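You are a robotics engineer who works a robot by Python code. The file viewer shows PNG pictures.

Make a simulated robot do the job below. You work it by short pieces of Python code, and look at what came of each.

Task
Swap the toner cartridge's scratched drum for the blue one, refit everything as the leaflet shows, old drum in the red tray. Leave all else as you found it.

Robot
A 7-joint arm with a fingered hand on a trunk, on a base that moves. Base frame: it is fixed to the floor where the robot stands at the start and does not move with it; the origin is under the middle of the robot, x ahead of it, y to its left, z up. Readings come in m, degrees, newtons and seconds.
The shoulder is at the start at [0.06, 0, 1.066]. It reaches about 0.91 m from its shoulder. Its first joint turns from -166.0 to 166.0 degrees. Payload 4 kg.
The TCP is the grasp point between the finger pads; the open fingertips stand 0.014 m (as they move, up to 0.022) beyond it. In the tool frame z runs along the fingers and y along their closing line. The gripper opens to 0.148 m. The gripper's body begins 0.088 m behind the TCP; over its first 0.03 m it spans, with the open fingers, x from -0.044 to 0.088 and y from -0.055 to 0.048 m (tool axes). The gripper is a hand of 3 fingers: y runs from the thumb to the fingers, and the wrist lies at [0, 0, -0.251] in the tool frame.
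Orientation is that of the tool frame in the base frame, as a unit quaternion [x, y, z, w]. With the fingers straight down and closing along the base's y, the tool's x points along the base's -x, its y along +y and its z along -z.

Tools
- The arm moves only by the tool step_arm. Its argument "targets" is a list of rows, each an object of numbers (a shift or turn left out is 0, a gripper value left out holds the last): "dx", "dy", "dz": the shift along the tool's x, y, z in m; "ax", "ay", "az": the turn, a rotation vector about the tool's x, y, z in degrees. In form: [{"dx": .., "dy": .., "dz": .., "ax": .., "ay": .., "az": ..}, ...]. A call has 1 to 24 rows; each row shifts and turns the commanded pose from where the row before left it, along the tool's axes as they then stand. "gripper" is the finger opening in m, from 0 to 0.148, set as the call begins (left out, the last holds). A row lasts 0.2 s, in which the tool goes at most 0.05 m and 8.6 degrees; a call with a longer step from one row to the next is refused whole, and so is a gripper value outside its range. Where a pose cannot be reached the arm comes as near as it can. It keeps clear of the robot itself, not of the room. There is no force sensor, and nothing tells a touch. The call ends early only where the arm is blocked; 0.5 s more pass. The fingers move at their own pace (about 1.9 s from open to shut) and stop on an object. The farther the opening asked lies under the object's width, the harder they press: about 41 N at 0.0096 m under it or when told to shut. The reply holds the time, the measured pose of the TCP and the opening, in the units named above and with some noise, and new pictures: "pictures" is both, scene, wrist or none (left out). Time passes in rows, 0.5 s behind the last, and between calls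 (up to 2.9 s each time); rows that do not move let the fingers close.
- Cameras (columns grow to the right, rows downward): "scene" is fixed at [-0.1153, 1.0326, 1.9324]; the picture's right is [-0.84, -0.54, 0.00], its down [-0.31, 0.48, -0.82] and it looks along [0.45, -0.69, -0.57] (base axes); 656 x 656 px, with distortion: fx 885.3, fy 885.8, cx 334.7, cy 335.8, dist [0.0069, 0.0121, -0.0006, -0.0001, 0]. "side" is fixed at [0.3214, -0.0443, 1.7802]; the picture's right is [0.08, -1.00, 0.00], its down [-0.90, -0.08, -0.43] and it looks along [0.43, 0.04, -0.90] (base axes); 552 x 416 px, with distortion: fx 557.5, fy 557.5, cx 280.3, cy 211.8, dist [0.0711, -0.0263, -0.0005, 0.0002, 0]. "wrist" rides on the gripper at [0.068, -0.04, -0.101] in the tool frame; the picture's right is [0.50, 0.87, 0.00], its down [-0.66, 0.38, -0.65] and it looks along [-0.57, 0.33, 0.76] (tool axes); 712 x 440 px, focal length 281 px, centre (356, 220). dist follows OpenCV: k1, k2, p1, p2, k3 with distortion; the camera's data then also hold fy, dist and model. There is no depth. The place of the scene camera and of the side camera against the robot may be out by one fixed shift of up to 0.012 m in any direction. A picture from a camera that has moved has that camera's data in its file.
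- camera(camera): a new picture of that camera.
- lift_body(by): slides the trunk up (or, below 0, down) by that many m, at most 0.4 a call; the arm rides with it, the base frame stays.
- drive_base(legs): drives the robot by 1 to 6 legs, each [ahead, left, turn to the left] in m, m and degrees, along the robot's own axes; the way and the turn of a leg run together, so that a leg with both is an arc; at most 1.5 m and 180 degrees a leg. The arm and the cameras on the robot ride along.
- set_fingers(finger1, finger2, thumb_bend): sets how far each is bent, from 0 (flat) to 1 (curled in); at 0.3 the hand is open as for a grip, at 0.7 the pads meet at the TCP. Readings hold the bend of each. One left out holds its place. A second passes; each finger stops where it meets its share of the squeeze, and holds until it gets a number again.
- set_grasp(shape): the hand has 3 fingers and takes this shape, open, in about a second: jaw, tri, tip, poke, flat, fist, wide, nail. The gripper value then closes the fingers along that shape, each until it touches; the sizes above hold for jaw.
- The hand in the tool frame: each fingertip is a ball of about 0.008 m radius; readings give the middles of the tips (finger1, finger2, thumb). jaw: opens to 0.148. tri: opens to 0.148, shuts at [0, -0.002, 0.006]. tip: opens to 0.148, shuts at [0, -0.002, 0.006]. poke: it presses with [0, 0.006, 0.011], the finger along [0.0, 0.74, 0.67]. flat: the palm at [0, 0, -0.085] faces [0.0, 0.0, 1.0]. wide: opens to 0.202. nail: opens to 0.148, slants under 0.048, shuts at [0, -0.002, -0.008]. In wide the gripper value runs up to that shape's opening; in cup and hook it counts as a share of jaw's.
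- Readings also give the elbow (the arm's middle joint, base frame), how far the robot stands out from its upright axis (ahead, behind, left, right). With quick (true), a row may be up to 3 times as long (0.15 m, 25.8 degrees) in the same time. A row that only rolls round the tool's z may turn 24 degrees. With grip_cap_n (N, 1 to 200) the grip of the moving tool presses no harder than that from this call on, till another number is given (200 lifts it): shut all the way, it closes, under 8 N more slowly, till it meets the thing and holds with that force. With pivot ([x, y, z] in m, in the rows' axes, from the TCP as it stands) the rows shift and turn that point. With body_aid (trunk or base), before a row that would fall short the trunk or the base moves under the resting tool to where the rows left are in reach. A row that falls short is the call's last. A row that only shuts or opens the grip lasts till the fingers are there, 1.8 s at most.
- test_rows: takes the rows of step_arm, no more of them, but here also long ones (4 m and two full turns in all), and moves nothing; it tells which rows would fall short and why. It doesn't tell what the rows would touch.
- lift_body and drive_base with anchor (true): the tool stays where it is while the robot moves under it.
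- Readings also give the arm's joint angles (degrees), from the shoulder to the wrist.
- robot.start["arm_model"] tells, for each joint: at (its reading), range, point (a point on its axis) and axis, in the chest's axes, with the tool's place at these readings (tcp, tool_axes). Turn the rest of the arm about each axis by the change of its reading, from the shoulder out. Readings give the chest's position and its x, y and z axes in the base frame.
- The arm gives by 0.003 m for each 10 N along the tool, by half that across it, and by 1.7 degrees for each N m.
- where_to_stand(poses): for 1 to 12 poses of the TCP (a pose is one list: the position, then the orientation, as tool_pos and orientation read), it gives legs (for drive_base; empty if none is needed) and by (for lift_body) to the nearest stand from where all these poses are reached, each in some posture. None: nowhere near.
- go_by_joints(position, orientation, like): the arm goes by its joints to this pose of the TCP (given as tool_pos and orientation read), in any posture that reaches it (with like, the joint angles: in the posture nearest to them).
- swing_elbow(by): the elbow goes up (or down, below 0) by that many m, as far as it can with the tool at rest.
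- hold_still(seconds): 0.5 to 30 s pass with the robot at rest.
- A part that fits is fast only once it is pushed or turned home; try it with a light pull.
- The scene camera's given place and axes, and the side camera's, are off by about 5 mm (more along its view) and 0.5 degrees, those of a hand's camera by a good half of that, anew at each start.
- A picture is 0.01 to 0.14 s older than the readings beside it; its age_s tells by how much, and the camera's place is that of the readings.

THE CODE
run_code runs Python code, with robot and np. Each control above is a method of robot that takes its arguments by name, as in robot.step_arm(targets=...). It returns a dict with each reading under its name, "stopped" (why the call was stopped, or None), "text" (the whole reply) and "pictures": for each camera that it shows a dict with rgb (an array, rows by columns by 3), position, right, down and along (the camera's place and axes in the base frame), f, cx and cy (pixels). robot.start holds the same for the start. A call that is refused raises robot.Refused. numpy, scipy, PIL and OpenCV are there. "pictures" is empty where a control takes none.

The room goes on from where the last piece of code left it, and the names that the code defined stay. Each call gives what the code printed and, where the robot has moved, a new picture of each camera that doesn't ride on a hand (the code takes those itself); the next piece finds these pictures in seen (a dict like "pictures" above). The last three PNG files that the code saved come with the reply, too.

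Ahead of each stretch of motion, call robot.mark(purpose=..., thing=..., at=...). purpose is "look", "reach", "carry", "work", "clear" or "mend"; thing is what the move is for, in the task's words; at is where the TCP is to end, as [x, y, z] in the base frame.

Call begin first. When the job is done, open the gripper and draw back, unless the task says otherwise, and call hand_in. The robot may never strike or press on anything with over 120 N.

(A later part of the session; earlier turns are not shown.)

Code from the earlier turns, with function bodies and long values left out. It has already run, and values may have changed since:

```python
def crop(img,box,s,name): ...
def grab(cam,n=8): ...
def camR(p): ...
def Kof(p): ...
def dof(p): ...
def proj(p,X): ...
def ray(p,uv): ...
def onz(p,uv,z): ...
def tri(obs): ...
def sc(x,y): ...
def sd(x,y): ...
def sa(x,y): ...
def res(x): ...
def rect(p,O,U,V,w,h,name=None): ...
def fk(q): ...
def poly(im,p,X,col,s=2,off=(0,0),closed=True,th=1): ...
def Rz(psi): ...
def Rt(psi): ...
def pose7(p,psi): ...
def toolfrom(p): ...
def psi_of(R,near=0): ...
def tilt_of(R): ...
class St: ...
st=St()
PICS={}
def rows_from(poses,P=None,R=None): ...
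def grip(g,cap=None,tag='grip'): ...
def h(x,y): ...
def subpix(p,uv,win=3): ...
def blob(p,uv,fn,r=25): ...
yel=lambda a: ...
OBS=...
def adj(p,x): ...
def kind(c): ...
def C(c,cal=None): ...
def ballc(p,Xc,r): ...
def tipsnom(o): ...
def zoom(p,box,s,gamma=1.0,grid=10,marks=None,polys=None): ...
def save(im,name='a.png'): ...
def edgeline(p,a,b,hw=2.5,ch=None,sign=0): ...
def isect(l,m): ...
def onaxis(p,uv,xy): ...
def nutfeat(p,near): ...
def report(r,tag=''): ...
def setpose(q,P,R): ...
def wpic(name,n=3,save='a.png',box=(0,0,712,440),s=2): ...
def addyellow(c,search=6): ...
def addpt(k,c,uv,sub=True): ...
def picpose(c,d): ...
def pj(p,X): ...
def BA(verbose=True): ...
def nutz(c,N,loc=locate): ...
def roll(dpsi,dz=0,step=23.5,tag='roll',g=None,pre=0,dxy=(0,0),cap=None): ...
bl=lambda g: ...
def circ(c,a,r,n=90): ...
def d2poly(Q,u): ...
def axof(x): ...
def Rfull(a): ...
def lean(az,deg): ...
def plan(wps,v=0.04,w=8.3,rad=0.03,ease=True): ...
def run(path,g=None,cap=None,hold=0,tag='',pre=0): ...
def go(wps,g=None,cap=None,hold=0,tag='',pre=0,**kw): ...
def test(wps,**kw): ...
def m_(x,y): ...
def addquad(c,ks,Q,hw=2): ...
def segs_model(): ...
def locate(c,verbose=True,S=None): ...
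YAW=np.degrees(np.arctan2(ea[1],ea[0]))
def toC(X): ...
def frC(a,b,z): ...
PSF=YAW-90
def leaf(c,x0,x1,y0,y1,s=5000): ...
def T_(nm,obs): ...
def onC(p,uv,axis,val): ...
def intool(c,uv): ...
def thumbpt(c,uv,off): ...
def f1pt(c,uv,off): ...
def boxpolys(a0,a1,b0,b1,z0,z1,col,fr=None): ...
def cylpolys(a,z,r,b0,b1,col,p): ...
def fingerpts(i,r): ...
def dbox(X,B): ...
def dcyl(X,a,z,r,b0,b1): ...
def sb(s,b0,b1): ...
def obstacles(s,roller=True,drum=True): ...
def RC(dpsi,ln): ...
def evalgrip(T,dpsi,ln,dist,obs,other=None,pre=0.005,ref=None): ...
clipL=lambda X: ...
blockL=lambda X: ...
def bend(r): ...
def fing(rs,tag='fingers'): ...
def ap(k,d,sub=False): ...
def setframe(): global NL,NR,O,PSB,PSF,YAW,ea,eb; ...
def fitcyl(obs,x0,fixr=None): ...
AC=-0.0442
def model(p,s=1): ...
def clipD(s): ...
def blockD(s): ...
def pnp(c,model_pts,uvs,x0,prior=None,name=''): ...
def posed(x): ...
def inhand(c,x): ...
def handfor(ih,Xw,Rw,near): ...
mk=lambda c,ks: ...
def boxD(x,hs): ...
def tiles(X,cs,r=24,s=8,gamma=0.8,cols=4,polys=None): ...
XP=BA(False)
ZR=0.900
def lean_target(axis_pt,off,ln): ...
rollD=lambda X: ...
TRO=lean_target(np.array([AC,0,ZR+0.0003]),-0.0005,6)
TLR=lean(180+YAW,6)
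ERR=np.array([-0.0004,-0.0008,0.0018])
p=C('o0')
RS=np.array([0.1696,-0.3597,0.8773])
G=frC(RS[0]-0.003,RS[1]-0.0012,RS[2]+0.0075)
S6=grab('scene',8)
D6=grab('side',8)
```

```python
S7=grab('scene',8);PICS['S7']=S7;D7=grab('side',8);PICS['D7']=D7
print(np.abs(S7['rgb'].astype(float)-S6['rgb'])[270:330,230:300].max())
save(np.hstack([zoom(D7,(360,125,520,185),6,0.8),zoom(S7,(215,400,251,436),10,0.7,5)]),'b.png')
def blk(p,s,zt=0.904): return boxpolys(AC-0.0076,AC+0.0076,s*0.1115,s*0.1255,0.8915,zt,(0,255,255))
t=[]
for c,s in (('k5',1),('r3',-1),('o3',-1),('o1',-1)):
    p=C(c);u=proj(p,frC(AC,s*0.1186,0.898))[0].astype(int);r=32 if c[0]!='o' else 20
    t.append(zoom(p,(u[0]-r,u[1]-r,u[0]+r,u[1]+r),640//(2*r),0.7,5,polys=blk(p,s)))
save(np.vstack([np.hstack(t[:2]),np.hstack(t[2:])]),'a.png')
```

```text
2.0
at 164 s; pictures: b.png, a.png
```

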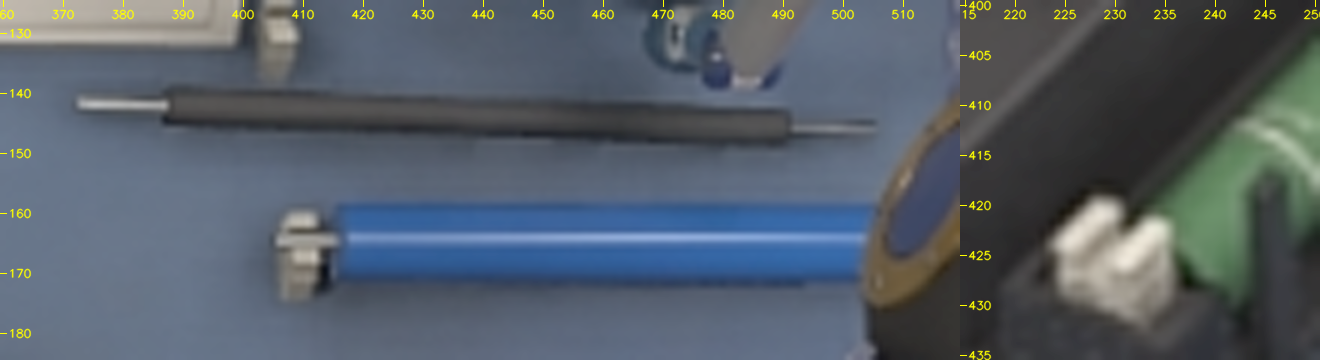

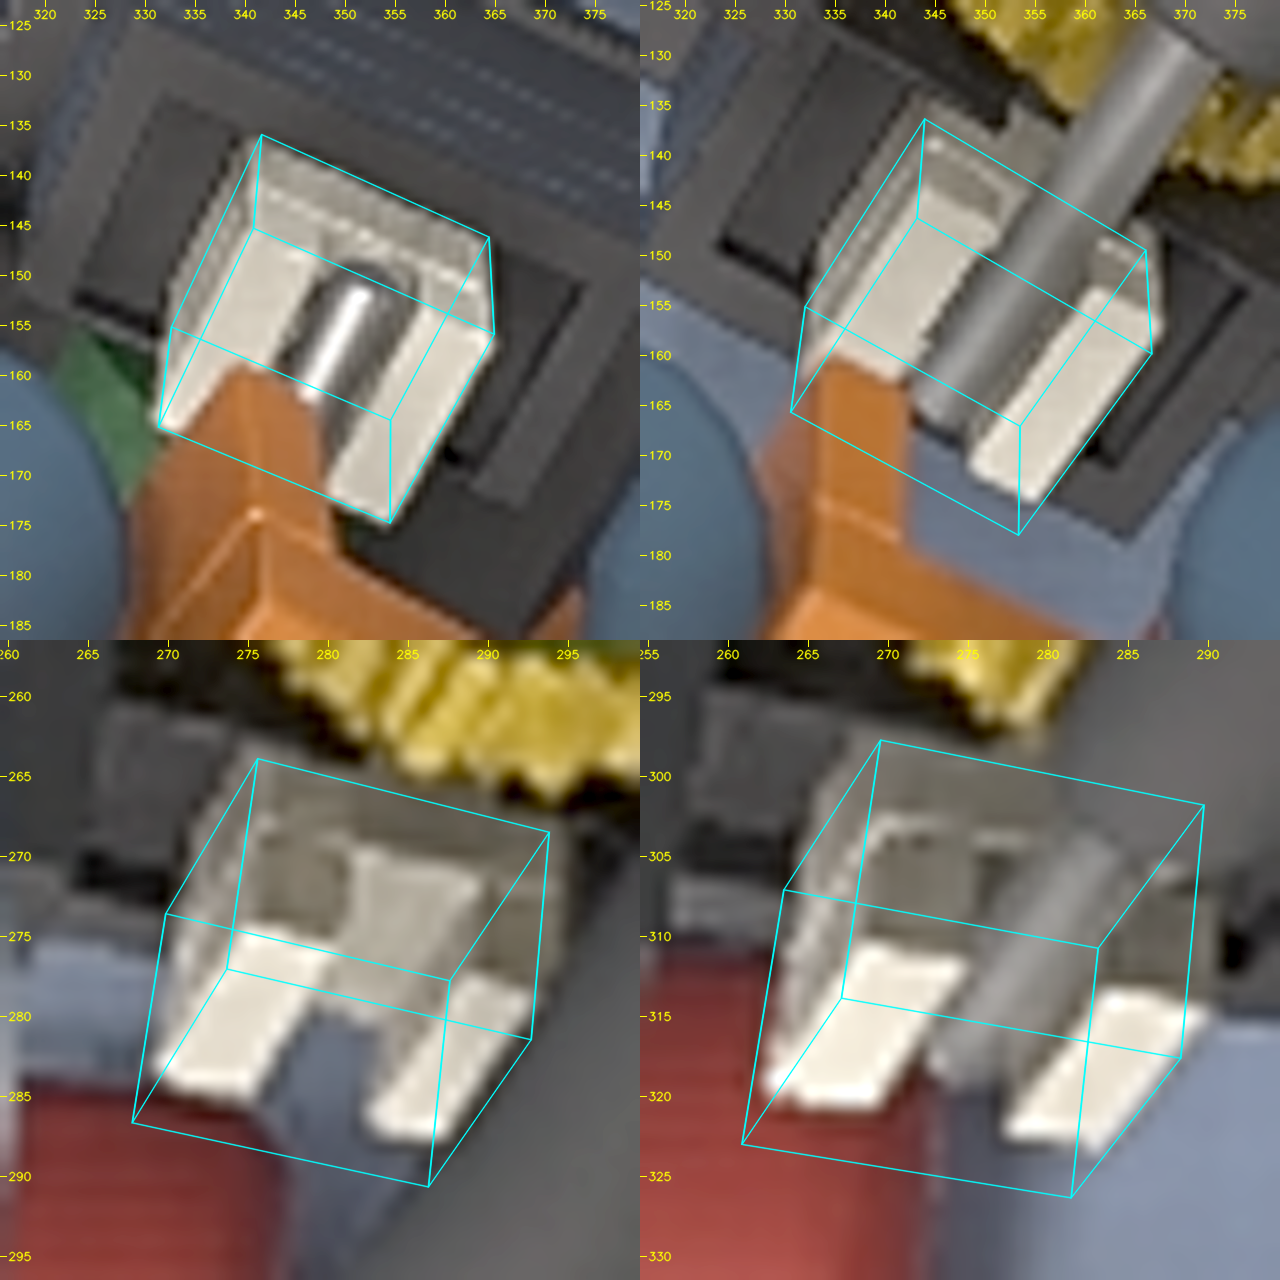

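```python
ap('bRiF',{'r3':(343.7,143),'o3':(274.7,274),'o1':(268,310.3)});ap('bRiB',{'r3':(367.8,157),'o3':(293.3,278.5),'o1':(290,314.7)});ap('bRoB',{'r3':(354.7,174.7),'o3':(287,288),'o1':(282.8,323.5)});ap('bRoF',{'o3':(269.2,283.8),'o1':(262,320)})
def autopts(c,ks):
    for k in ks:
        u=proj(C(c),XP[k])[0]
        if 5<u[0]<706 and 5<u[1]<434:
            v=subpix(PICS[c],tuple(u))
            if v!=tuple(u): OBS[k][c]=v
            else: print('no corner',c,k)
for c in ('o0','o1','o3'): autopts(c,['labF','labB','labLF','labLB'] if c!='o1' else ['labF','labB'])
autopts('r3',['labF','labB'])
ap('studL',{'o0':h(1089,229),'o3':h(1078,215)});ap('white',{'o0':h(1250,137),'o3':h(1235,126)})
ap('s2RF',{'o4':h(553,588)});ap('s2RB',{'o4':h(586,594)})
XP=BA(False);setframe()
for k in ['bRiF','bRiB','bRoB','bRoF','kRa','kRb','kLFo','kLBi','studR','studL','white','labF','labLF','labLB','s2RF']:
    print(k,toC(XP[k]),{c:tuple((proj(C(c),XP[k])[0]-u).round(1).tolist()) for c,u in OBS[k].items()})
```

```text
w [-0.74 -2.63 -1.64] [-0.    0.29 -0.1 ] +- [0.2  0.55 0.65] [0.06 0.05 0.06]
S [ 1.45 12.87  0.28] [-0.35 -0.12  0.22] +- [5.44 6.33 5.71] [0.19 0.17 0.23]
D [-5.14  5.94  7.65] [0.37 0.06 0.15] +- [4.48 5.52 2.71] [0.32 0.25 0.1 ]
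[0.7435 0.0051 0.    ] 4.548628171935245
bRiF [-0.0519 -0.1112  0.9011] {'r3': (0.1, 0.0), 'o3': (-0.2, -0.1), 'o1': (0.1, 0.0)}
bRiB [-0.0363 -0.1111  0.9014] {'r3': (-0.1, -0.1), 'o3': (0.5, 0.2), 'o1': (-0.3, -0.1)}
bRoB [-0.0366 -0.1246  0.9018] {'r3': (-0.2, -0.1), 'o3': (0.3, 0.0), 'o1': (-0.1, 0.0)}
bRoF [-0.052  -0.1237  0.9023] {'o3': (-0.3, -0.0), 'o1': (0.2, 0.0)}
kRa [-0.0575 -0.1107  0.9099] {'r0': (-0.1, -0.5), 'r1': (0.1, 0.3), 'D4': (0.5, -0.2)}
kRb [-0.0297 -0.1259  0.9079] {'r0': (0.2, 0.2), 'r1': (-0.1, -0.1), 'D4': (-0.1, 0.3), 'S3': (0.1, -0.1)}
kLFo [-0.0574  0.125   0.9097] {'k0': (0.1, -0.1), 'k1': (0.1, 0.1)}
kLBi [-0.0303  0.1116  0.9102] {'k0': (-0.2, 0.3), 'k1': (-0.2, -0.2)}
studR [ 0.0001 -0.0719  0.9255] {'w2': (0.1, 0.3), 'w3': (0.1, -0.3), 'w4': (0.0, 0.1), 'l0': (-0.2, 0.2), 'm2': (-0.2, -0.4), 'm1': (0.3, 0.4), 'r0': (-0.2, 0.3)}
studL [-0.0001  0.0719  0.9255] {'n6': (0.7, -0.7), 'm3': (0.5, -0.5), 'n2': (-0.3, -0.5), 'l0': (-0.6, 0.5), 'm1': (0.5, -0.5), 'c0': (0.8, 0.6), 'o0': (0.5, 0.5), 'o3': (0.6, 0.2)}
white [0.0242 0.1004 0.9134] {'w4': (-0.2, 0.4), 'S': (0.2, 0.6), 'D': (-0.2, 0.4), 'n6': (0.2, 0.0), 'm3': (-0.2, 0.1), 'l0': (0.1, -0.6), 'm1': (0.1, 0.9), 'k0': (0.5, -0.0), 'k1': (-0.2, -0.8), 'o0': (0.3, 0.4), 'o3': (-0.2, 0.2)}
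labF [ 0.0155 -0.055   0.9117] {'w2': (-0.0, -0.4), 'w3': (-0.2, -0.1), 'w4': (0.1, 0.2), 'n1': (0.4, 0.1), 'm4': (-0.5, -0.2), 'n6': (-0.3, 0.0), 'l0': (0.0, 0.0), 'm1': (-0.2, -0.3), 'c0': (-0.8, -0.4), 'r0': (0.2, 0.1), 'r1': (-0.0, -0.1), 'o0': (-0.2, -0.3), 'o1': (-0.0, 0.1), 'o3': (0.1, -0.0), 'r3': (0.4, 0.2)}
labLF [0.0156 0.0547 0.9118] {'n6': (-0.3, -0.3), 'm3': (-0.1, 0.1), 'l0': (-0.1, 0.0), 'm1': (0.1, 0.1), 'm2': (0.0, -0.4), 'o0': (-0.2, -0.1), 'o3': (-0.1, -0.1)}
labLB [0.0329 0.0546 0.9119] {'n6': (-0.5, -0.3), 'm3': (-0.1, 0.8), 'l0': (0.1, -0.4), 'm1': (0.3, 0.3), 'm2': (-0.0, 0.2), 'k1': (-0.5, 0.0), 'c2': (-0.1, -0.2), 'o0': (-0.3, -0.2), 'o3': (-0.3, -0.3)}
s2RF [ 0.1635 -0.4751  0.8801] {'w2': (0.3, 0.2), 'w3': (-0.1, 0.2), 'S': (-0.1, -0.0), 'D': (0.2, 0.2), 'o4': (0.1, -0.1)}
at 164 s; pictures: none, as the robot has not moved
```

```python
T_('axle end',[('r3',(346,164.5)),('o1',(275.5,317.5))])
save(np.hstack([zoom(C('o3'),(250,235,320,300),10,0.6,5),zoom(C('o0'),(245,230,315,295),10,0.6,5)]),'a.png')
save(np.hstack([zoom(C('r3'),(305,95,395,185),8,0.6,5),zoom(C('r0'),(330,90,420,180),8,0.6,5)]),'b.png')
```

```text
axle end [-0.0432 -0.1229  0.899 ] [(0.4, 0.2), (-0.4, -0.1)]
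at 164 s; pictures: a.png, b.png
```

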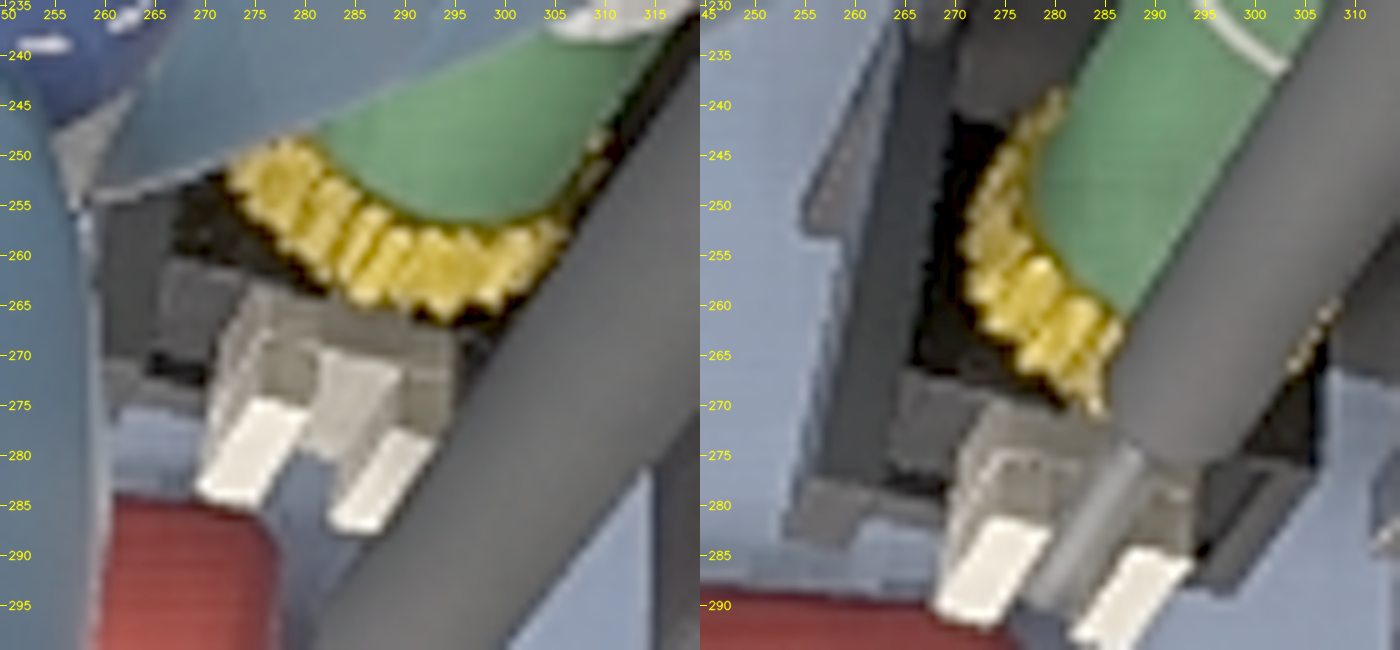

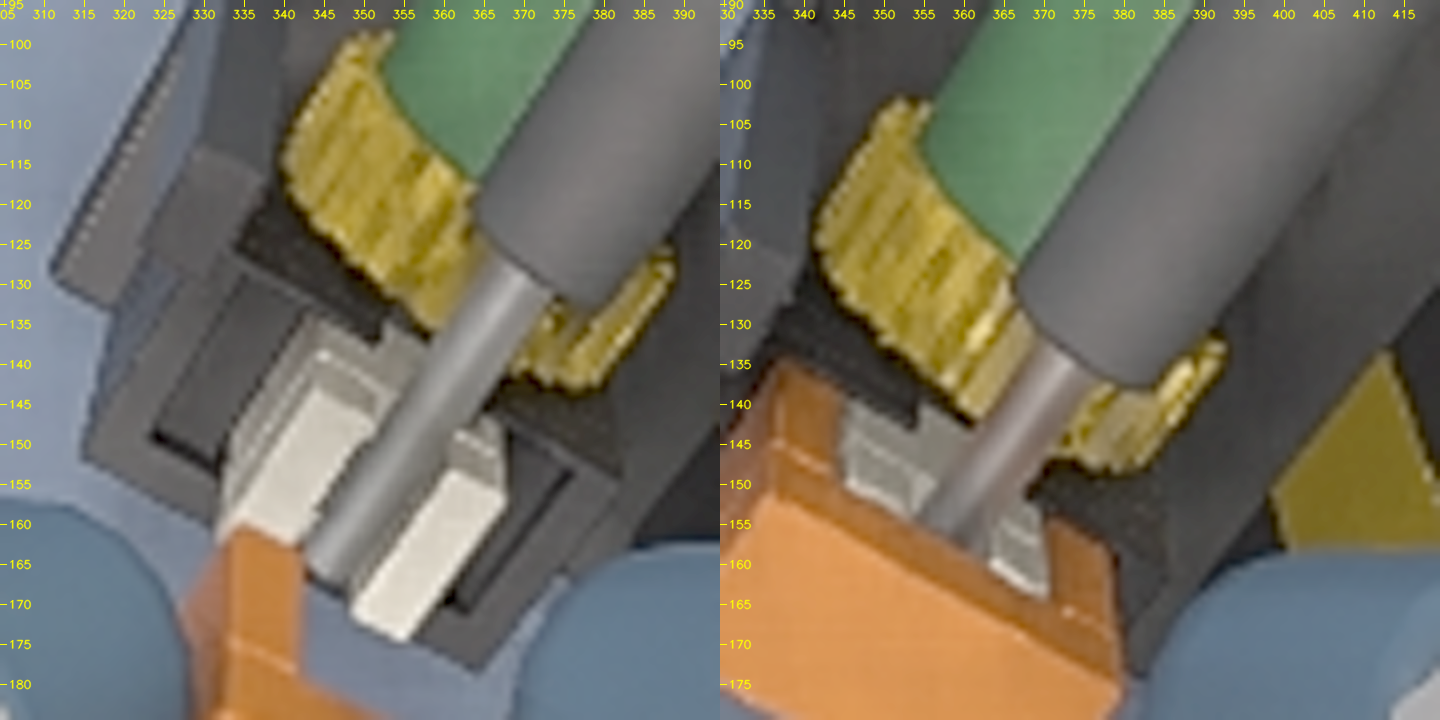

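```python
from PIL import Image
Image.fromarray(PICS['S7']['rgb'].astype(np.uint8)).resize((1312,1312),Image.LANCZOS).save('a.png')
Image.fromarray(PICS['D7']['rgb'].astype(np.uint8)).resize((1380,1040),Image.LANCZOS).save('b.png')
Image.fromarray(PICS['o4']['rgb'].astype(np.uint8)).resize((1424,880),Image.LANCZOS).save('c.png')
```

```text
at 164 s; pictures: a.png, b.png, c.png
```

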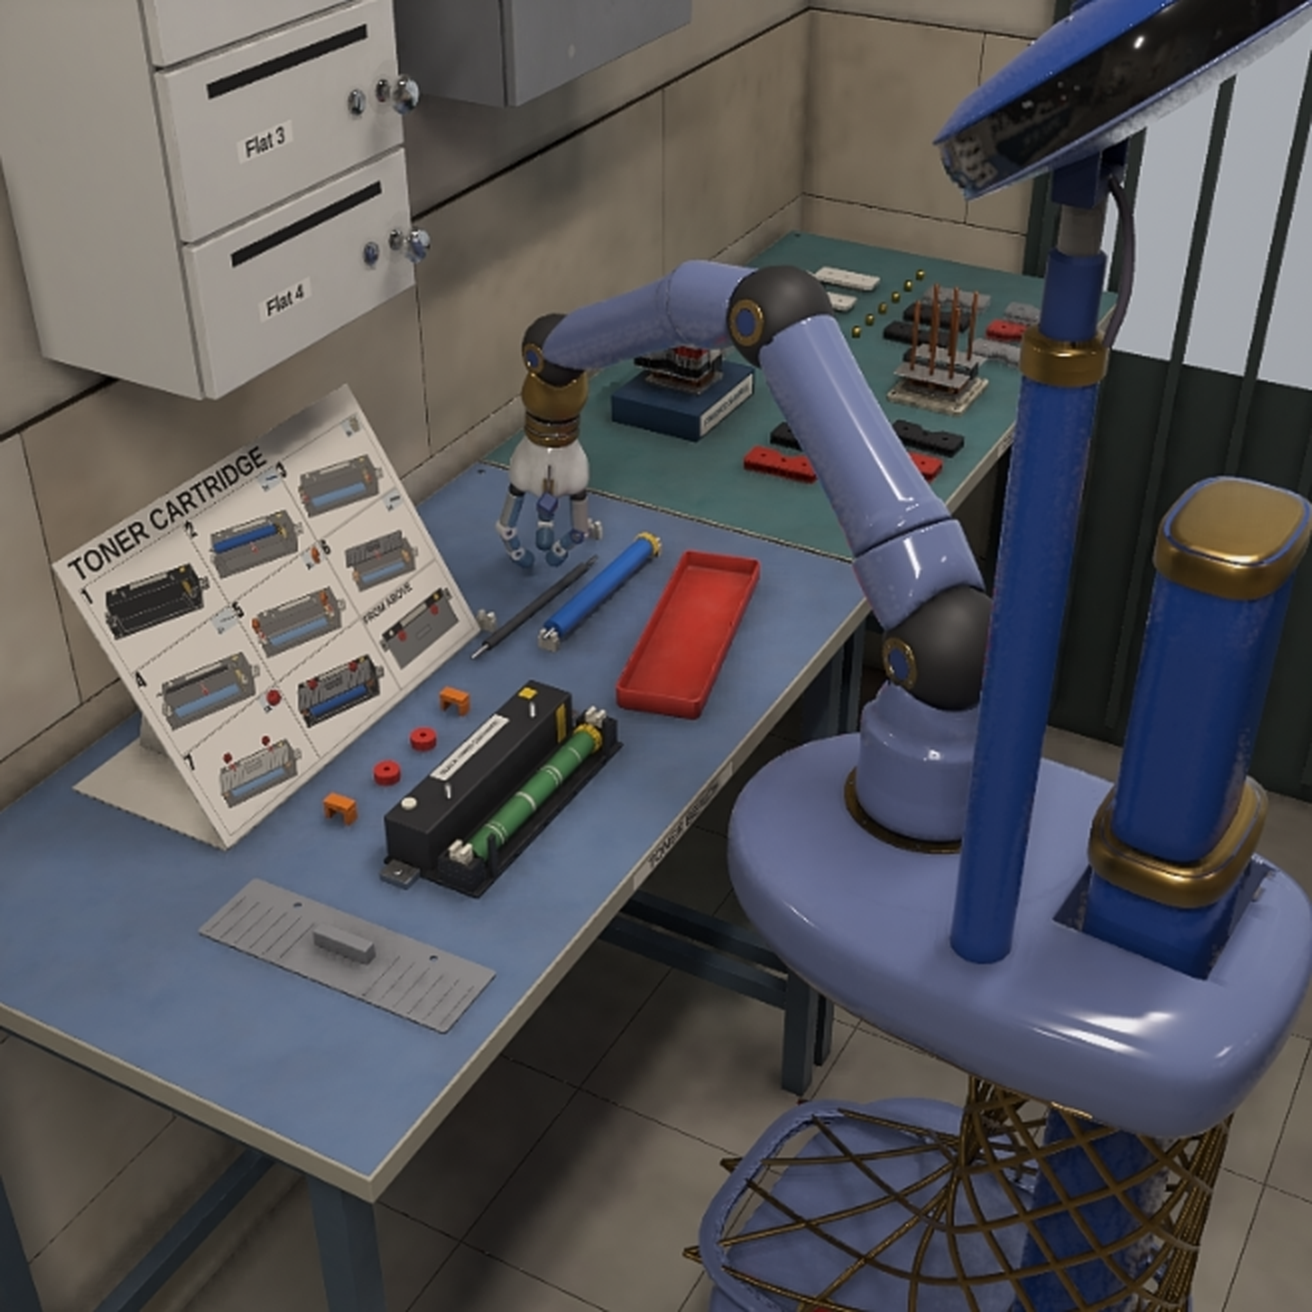

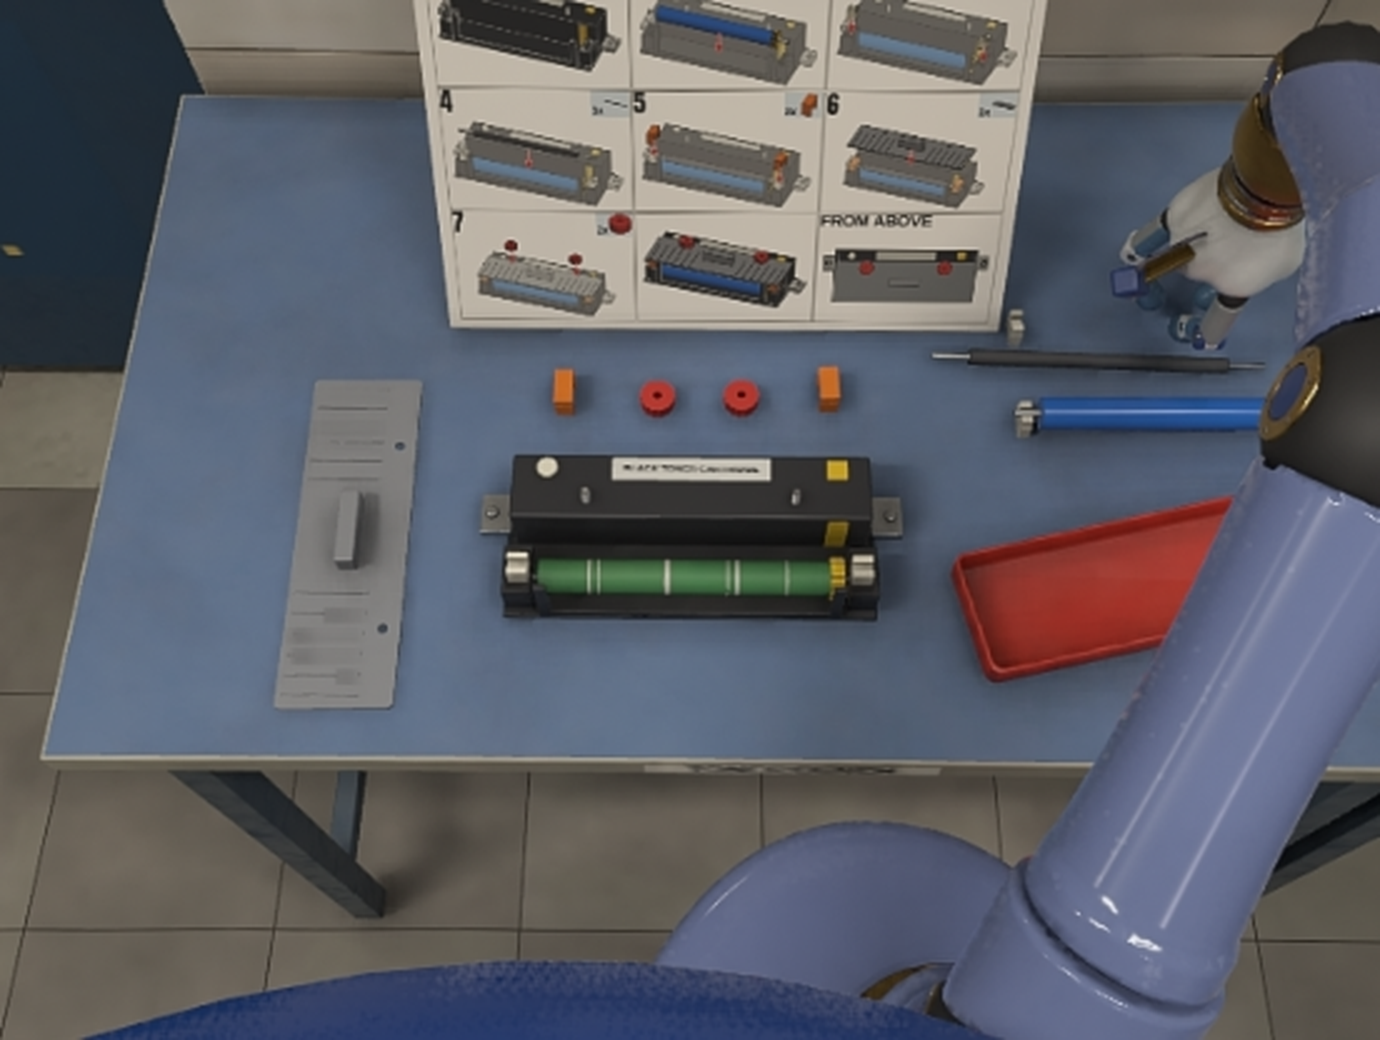

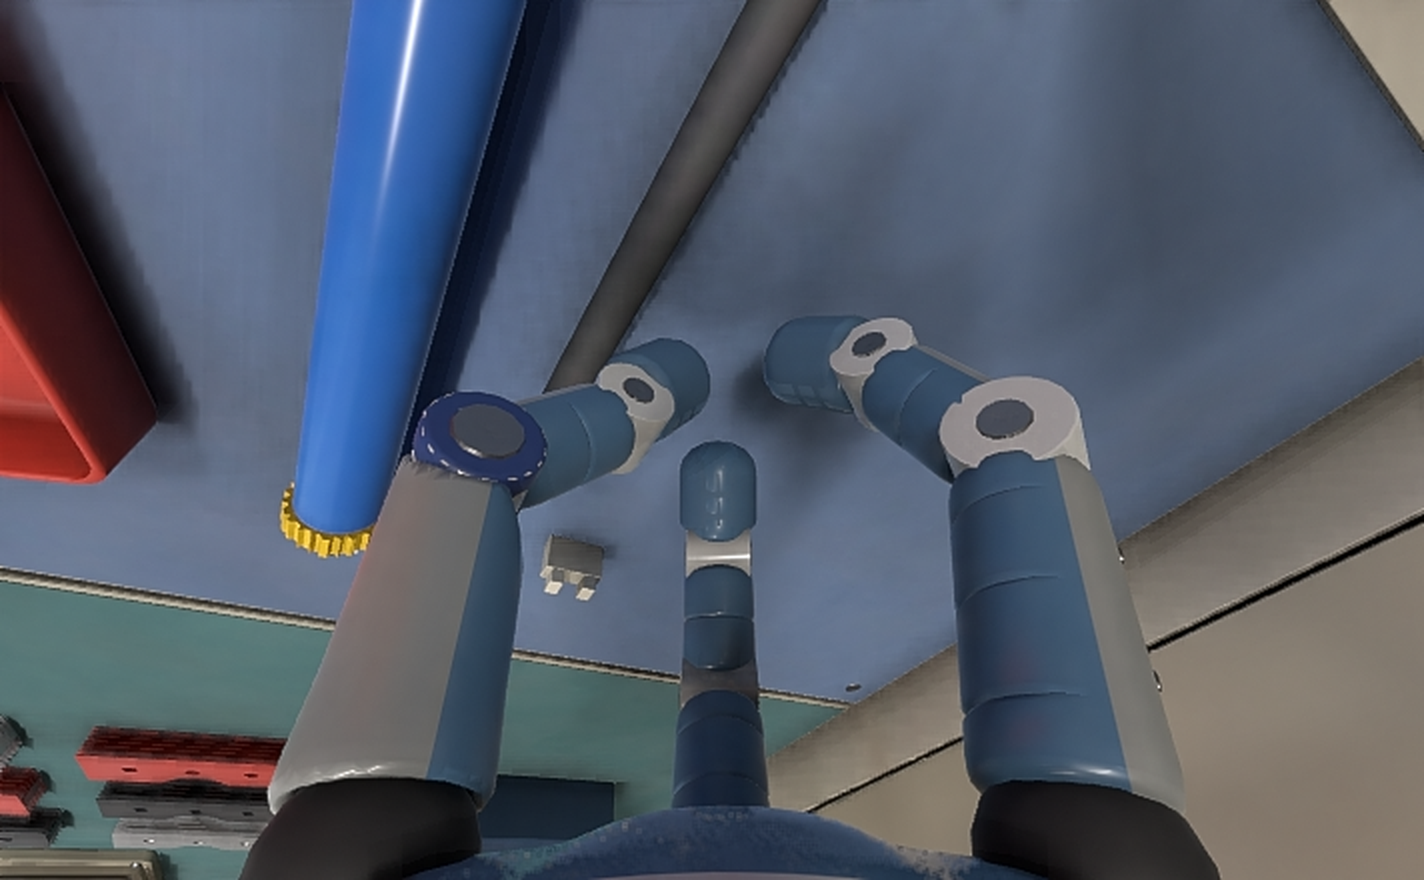

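```python
save(tiles(frC(AC,-0.118,0.895),['r2','r3','r4','o0','o1','o2','o3','S7'],r=45,s=4,gamma=0.7,cols=4),'a.png')
save(tiles(frC(AC,0.118,0.895),['k2','k3','k4','k5','o3','D7','S7','c3'],r=45,s=4,gamma=0.7,cols=4),'b.png')
```

```text
Traceback (most recent call last):
  File "code82", line 1, in <module>
    save(tiles(frC(AC,-0.118,0.895),['r2','r3','r4','o0','o1','o2','o3','S7'],r=45,s=4,gamma=0.7,cols=4),'a.png')
         ~~~~~^^^^^^^^^^^^^^^^^^^^^^^^^^^^^^^^^^^^^^^^^^^^^^^^^^^^^^^^^^^^^^^^^^^^^^^^^^^^^^^^^^^^^^^^^^
  File "code70", line 6, in tiles
    p=C(c);u=proj(p,X)[0].astype(int);im=zoom(p,(u[0]-r,u[1]-r,u[0]+r,u[1]+r),s,gamma,10,polys=polys(p) if callable(polys) else polys);cv2.putText(im,c,(im.shape[1]-50,im.shape[0]-8),0,0.6,(255,255,255),1);t.append(im)
                                         ~~~~^^^^^^^^^^^^^^^^^^^^^^^^^^^^^^^^^^^^^^^^^^^^^^^^^^^^^^^^^^^^^^^^^^^^^^^^^^^^^^^^^^^^^^^^^
  File "code14", line 5, in zoom
    im=cv2.resize(src[y0+200:y1+200,x0+200:x1+200],None,fx=s,fy=s,interpolation=cv2.INTER_CUBIC)
cv2.error: OpenCV(4.12.0) /io/opencv/modules/imgproc/src/resize.cpp:4208: error: (-215:Assertion failed) !ssize.empty() in function 'resize'
at 164 s; pictures: none, as the robot has not moved
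```

```python
def vis(X,names=None):
    out=[]
    for c in (names or PICS):
        p=C(c);u=pj(p,X)[0];H,W=p['rgb'].shape[:2]
        if (X-p['position'])@p['along']>0.02 and 10<u[0]<W-10 and 10<u[1]<H-10: out.append((c,round(float(np.linalg.norm(X-p['position'])),3)))
    return out
print(vis(frC(AC,-0.118,0.895)));print(vis(frC(AC,0.118,0.895)))
nm=[c for c,d in vis(frC(AC,-0.118,0.895),['r0','r1','r2','r3','r4','o0','o1','o2','o3','S7','D7'])]
save(tiles(frC(AC,-0.118,0.895),nm,r=45,s=4,gamma=0.7,cols=4),'a.png')
nm=[c for c,d in vis(frC(AC,0.118,0.895),['k1','k2','k3','k4','k5','o0','o1','o2','o3','D7','S7'])]
save(tiles(frC(AC,0.118,0.895),nm,r=45,s=4,gamma=0.7,cols=4),'b.png')
```

```text
[('w1', 0.484), ('w0', 0.613), ('w2', 0.252), ('w3', 0.235), ('w4', 0.202), ('S', 1.753), ('D', 0.962), ('w5', 0.182), ('n0', 0.183), ('n1', 0.195), ('n2', 0.165), ('n3', 0.179), ('n4', 0.187), ('n5', 0.186), ('n6', 0.191), ('S1', 1.753), ('m1', 0.197), ('m2', 0.181), ('m3', 0.201), ('S2', 1.753), ('D2', 0.962), ('l0', 0.267), ('l1', 0.254), ('l2', 0.264), ('l3', 0.264), ('l4', 0.255), ('l5', 0.263), ('l6', 0.256), ('l7', 0.265), ('l8', 0.276), ('S3', 1.753), ('D3', 0.962), ('D4', 0.962), ('S4', 1.753), ('k1', 0.343), ('k2', 0.333), ('k3', 0.333), ('k4', 0.337), ('k4b', 0.336), ('k5', 0.349), ('r0', 0.161), ('r1', 0.14), ('r2', 0.14), ('r3', 0.169), ('o0', 0.237), ('o1', 0.224), ('o2', 0.223), ('o3', 0.239), ('S6', 1.753), ('D6', 0.962), ('S7', 1.753), ('D7', 0.962)]
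[('w1', 0.657), ('w0', 0.691), ('w4', 0.302), ('S', 1.598), ('D', 0.964), ('w5', 0.287), ('n0', 0.287), ('n2', 0.308), ('n3', 0.295), ('n4', 0.288), ('n5', 0.288), ('n6', 0.29), ('S1', 1.598), ('m1', 0.331), ('m2', 0.321), ('m3', 0.333), ('S2', 1.598), ('D2', 0.964), ('l0', 0.209), ('l1', 0.194), ('l2', 0.201), ('l3', 0.195), ('l4', 0.194), ('l5', 0.195), ('l6', 0.195), ('l7', 0.197), ('l8', 0.211), ('l9', 0.265), ('c0', 0.24), ('c1', 0.24), ('c2', 0.254), ('S3', 1.598), ('D3', 0.964), ('k0', 0.181), ('D4', 0.964), ('S4', 1.598), ('k1', 0.162), ('k2', 0.142), ('k3', 0.142), ('k4', 0.149), ('k4b', 0.149), ('k5', 0.176), ('S6', 1.598), ('D6', 0.964), ('S7', 1.598), ('D7', 0.964)]
at 164 s; pictures: a.png, b.png
```

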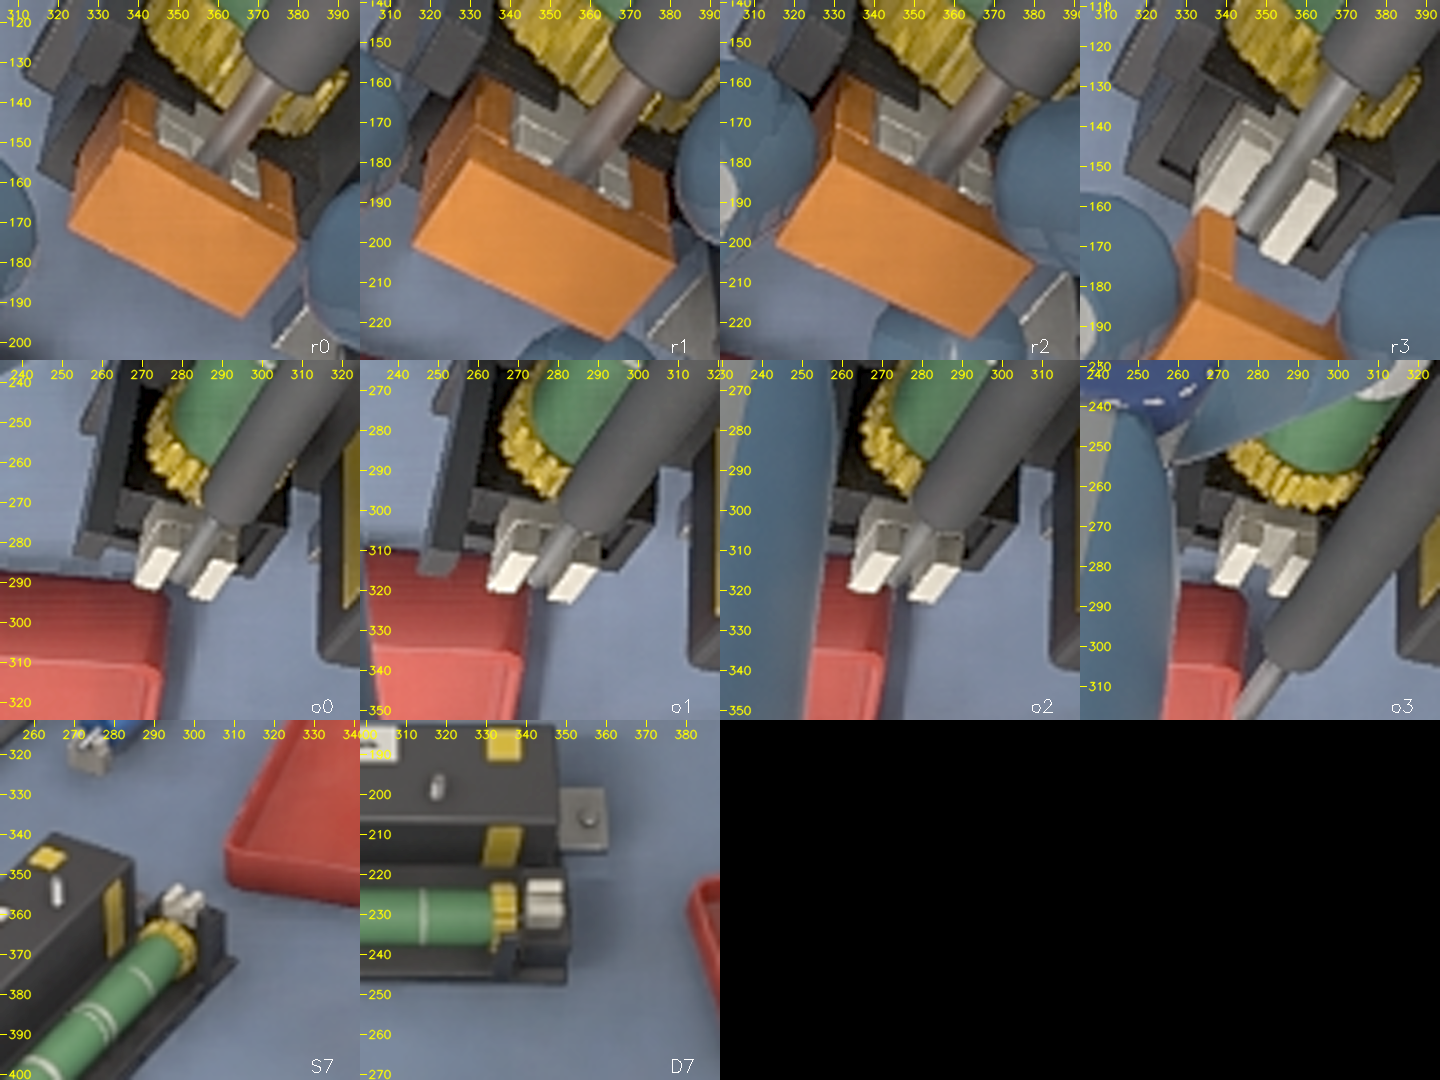

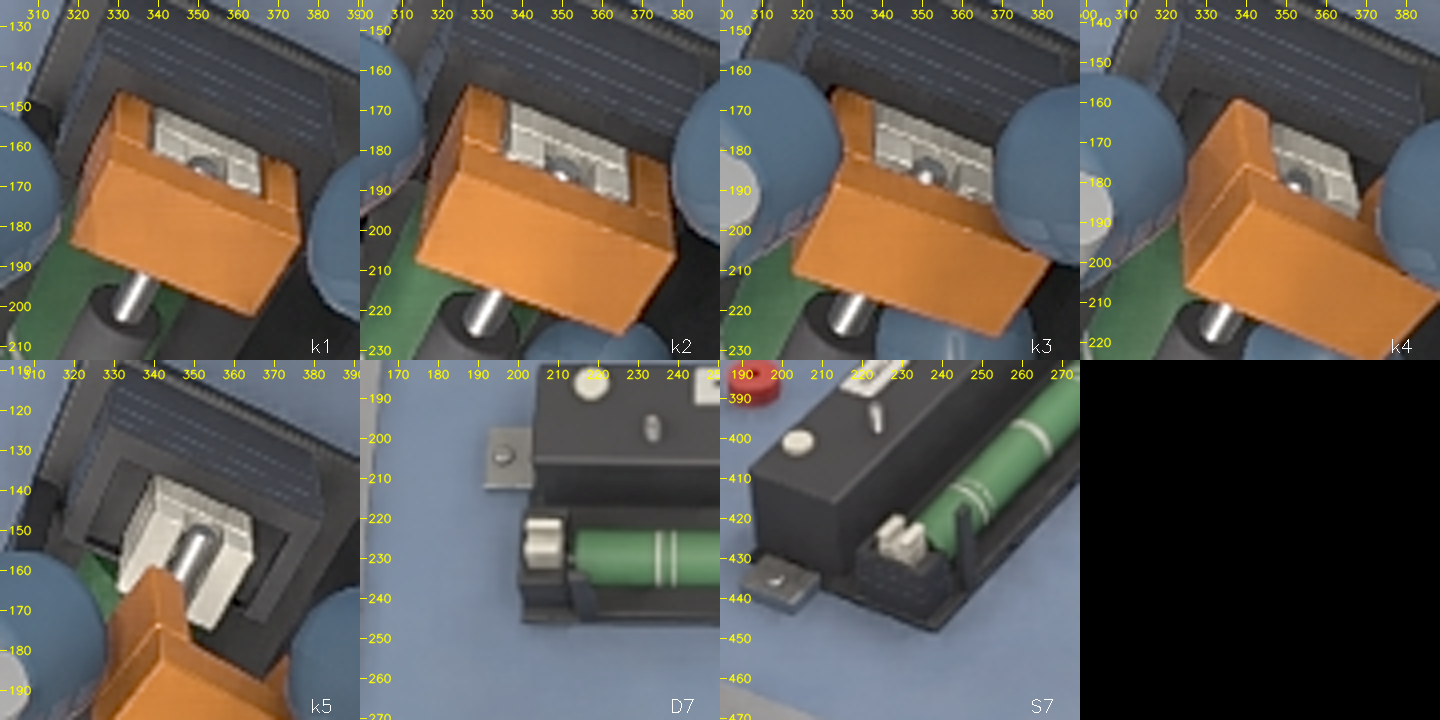

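```python
p=C('S7')
X3,_=tri([(C('S7'),(176,213)),(C('D7'),(400,-12))])
print(X3, vis(X3))
save(zoom(p,(130,190,210,270),12,0.9),'a.png')
```

```text
[ 1.0484 -0.1704  1.0969] [('S', 1.872), ('S1', 1.872), ('S2', 1.872), ('S3', 1.872), ('S4', 1.872), ('S6', 1.872), ('S7', 1.872)]
at 164 s; pictures: a.png
```

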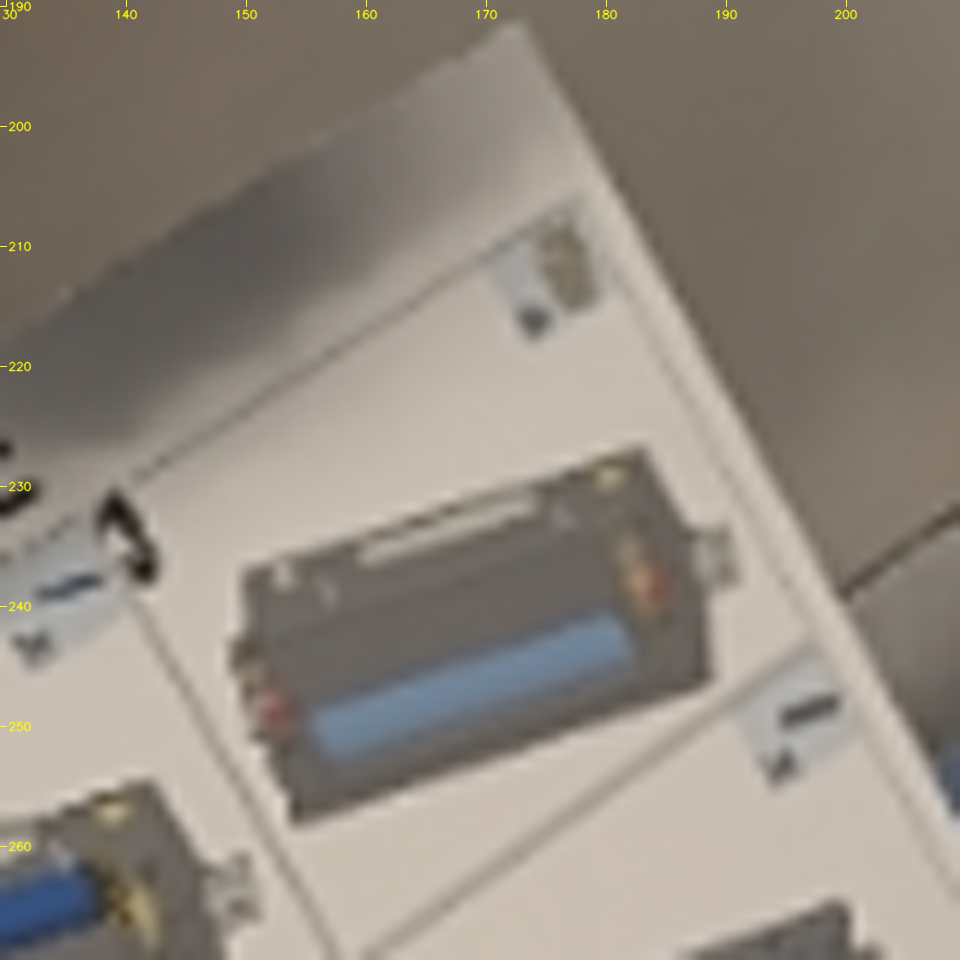

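```python
a=zoom(C('o3'),(255,250,315,300),12,0.55);b=zoom(C('r3'),(310,125,385,185),10,0.55)
H=max(a.shape[0],b.shape[0]);pad=lambda x:np.pad(x,((0,H-x.shape[0]),(0,0),(0,0)))
save(np.hstack([pad(a),pad(b)]),'a.png')
BH=np.array([-0.00775,0.00775,-0.00675,0.00675,-0.02,0])
for s in (-1,1):
    ref=np.array([AC,s*0.118,0.9018]);x=np.r_[ref,0,0,0]
    for ln,da,z in ((4,0.0095,0.9055),(0,0.009,0.9045),(8,0.0095,0.9045)):
        evalgrip(np.array([AC+da,s*0.118,z]),0,ln,boxD(x,BH),obstacles(s,roller=False),ref=ref)
```

```text
T [9.5 0.  3.7] dpsi 0 lean 4 
   f0 r 6.5 (touch 10.7) ball [13.2  5.6 -3.1] hop -1.4 wall 1.7 drum 0.8
   f1 r 6.5 (touch 10.7) ball [13.2 -5.6 -3.1] wall 1.7
   f2 r 23.2 (touch 25.8) ball [-13.2   0.   -4.9] post 2.7 wall -0.4 drum 3.7
T [9.  0.  2.7] dpsi 0 lean 0 
   f0 r 8.4 (touch 11.8) ball [13.2  7.3 -4.3] hop -2.4 wall 0.5 drum -0.8
   f1 r 8.4 (touch 11.8) ball [13.2 -7.3 -4.3] wall 0.5
   f2 r 22.2 (touch 24.7) ball [-13.2   0.   -4.3] post 2.7 wall 0.5 drum 4.0
T [9.5 0.  2.7] dpsi 0 lean 8 
   f0 r 5.6 (touch 10.1) ball [13.2  4.8 -3.8] hop -0.5 wall 1.0 drum 0.7
   f1 r 5.6 (touch 10.1) ball [13.2 -4.8 -3.8] wall 1.0
   f2 r 23.9 (touch 26.4) ball [-13.2   0.   -7.6] post 2.7 wall -3.4 drum 2.8
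T [9.5 0.  3.7] dpsi 0 lean 4 
   f0 r 6.5 (touch 10.7) ball [13.2  5.6 -3.1] wall 1.7
   f1 r 6.5 (touch 10.7) ball [13.2 -5.6 -3.1] hop -1.4 wall 1.7 drum 3.5
   f2 r 23.2 (touch 25.8) ball [-13.2   0.   -4.9] post 2.7 wall -0.4
T [9.  0.  2.7] dpsi 0 lean 0 
   f0 r 8.4 (touch 11.8) ball [13.2  7.3 -4.3] wall 0.5
   f1 r 8.4 (touch 11.8) ball [13.2 -7.3 -4.3] hop -2.4 wall 0.5 drum 1.9
   f2 r 22.2 (touch 24.7) ball [-13.2   0.   -4.3] post 2.7 wall 0.5
T [9.5 0.  2.7] dpsi 0 lean 8 
   f0 r 5.6 (touch 10.1) ball [13.2  4.8 -3.8] wall 1.0
   f1 r 5.6 (touch 10.1) ball [13.2 -4.8 -3.8] hop -0.5 wall 1.0 drum 3.3
   f2 r 23.9 (touch 26.4) ball [-13.2   0.   -7.6] post 2.7 wall -3.4 drum 4.9
at 164 s; pictures: a.png
```

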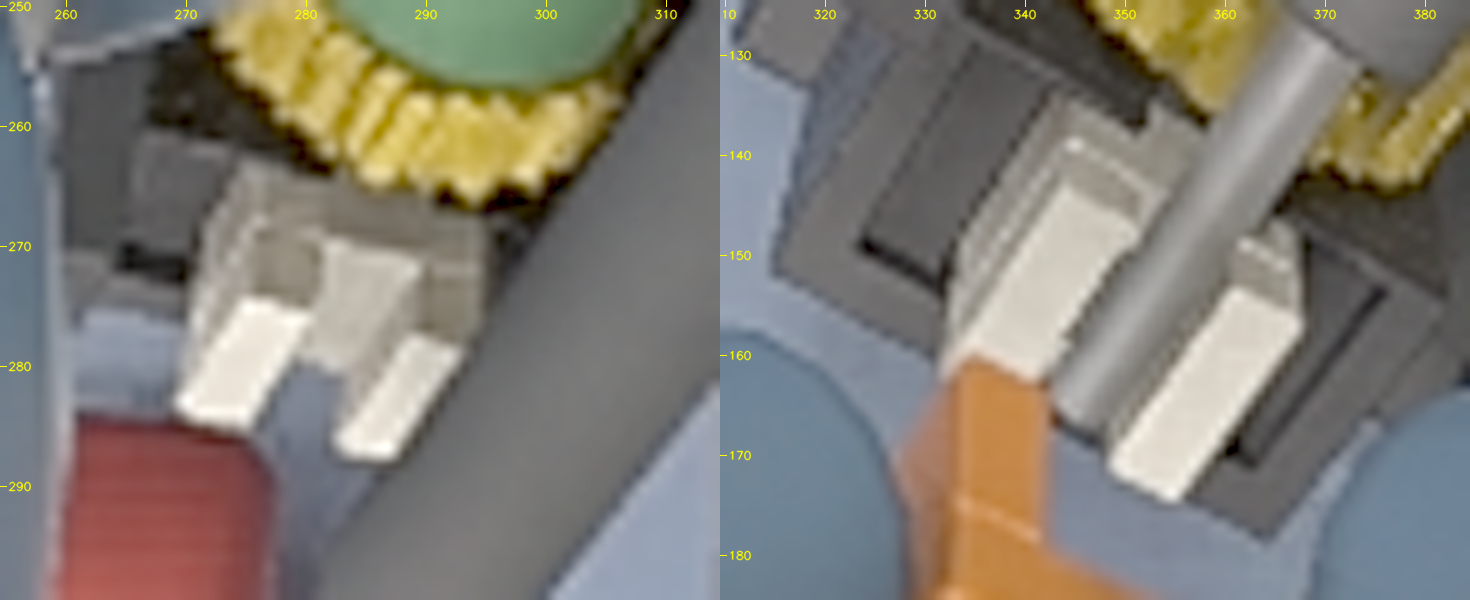

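```python
ERR=np.array([-0.0006,-0.0008,0.002])
TLB=lean(180+YAW,3)
GBR=frC(AC+0.0093,-0.1179,0.9052)
robot.mark(purpose='reach',thing='right bearing block',at=GBR.tolist())
go([((0.935,-0.338,0.96),PSF,0.04,TLR),(GBR+[0.004,-0.004,0.055],PSF,0.048,TLB),(GBR+[0,0,0.018]-ERR,PSF,0.025,TLB)],g=0.03,cap=8,tag='over right block')
fing([0.0125,0.0125,0.029])
wpic('b0');locate('b0')
BLK=lambda x,col=(255,0,255):boxpolys(-0.00775,0.00775,-0.00675,0.00675,-0.0135,0,col,posed(x))
xBR=np.r_[AC,-0.1178,0.9015,0,0,0]
save(zoom(C('b0'),(270,90,450,270),6,0.7,polys=BLK(xBR)),'b.png')
```

```text
over right block (10 rows) t 166.2 stop None P [ 0.719  -0.1158  0.924 ] psi -85.53 tilt [2.93 0.28] err mm [ 0.3 -1.4  2.8] fk err [ 0.6 -0.   3.1] open 0.0304
   J [13.0, 11.1, 25.6, 128.2, -8.1, 39.1, 13.8] tips [[0.0184, 0.011, 0.0063], [-0.0202, 0.0115, 0.0046], [-0.0002, -0.0229, 0.006]] chest z 1.0663
fingers t 167.3 stop None P [ 0.7189 -0.1158  0.9244] psi -85.52 tilt [2.93 0.3 ] err mm [ 0.2 -1.4  3.2] fk err [ 0.7 -0.4  2.9] open 0.0239
   J [13.1, 11.1, 25.6, 128.2, -8.0, 39.1, 13.7] tips [[0.0115, 0.0073, 0.0056], [-0.0125, 0.0073, 0.0063], [-0.0005, -0.0302, 0.0056]] chest z 1.0663
   bend [0.66, 0.66, 0.58] r [13.609 14.475 30.2  ] asked [12.5 12.5 29. ]
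  located b0 [ 0.7182 -0.115   0.9244] [-0.7  0.8  0. ] n 48 med res 0.05 cmd err [-0.5 -0.6  3.2]
at 167 s; pictures: scene, side, a.png, b.png
```

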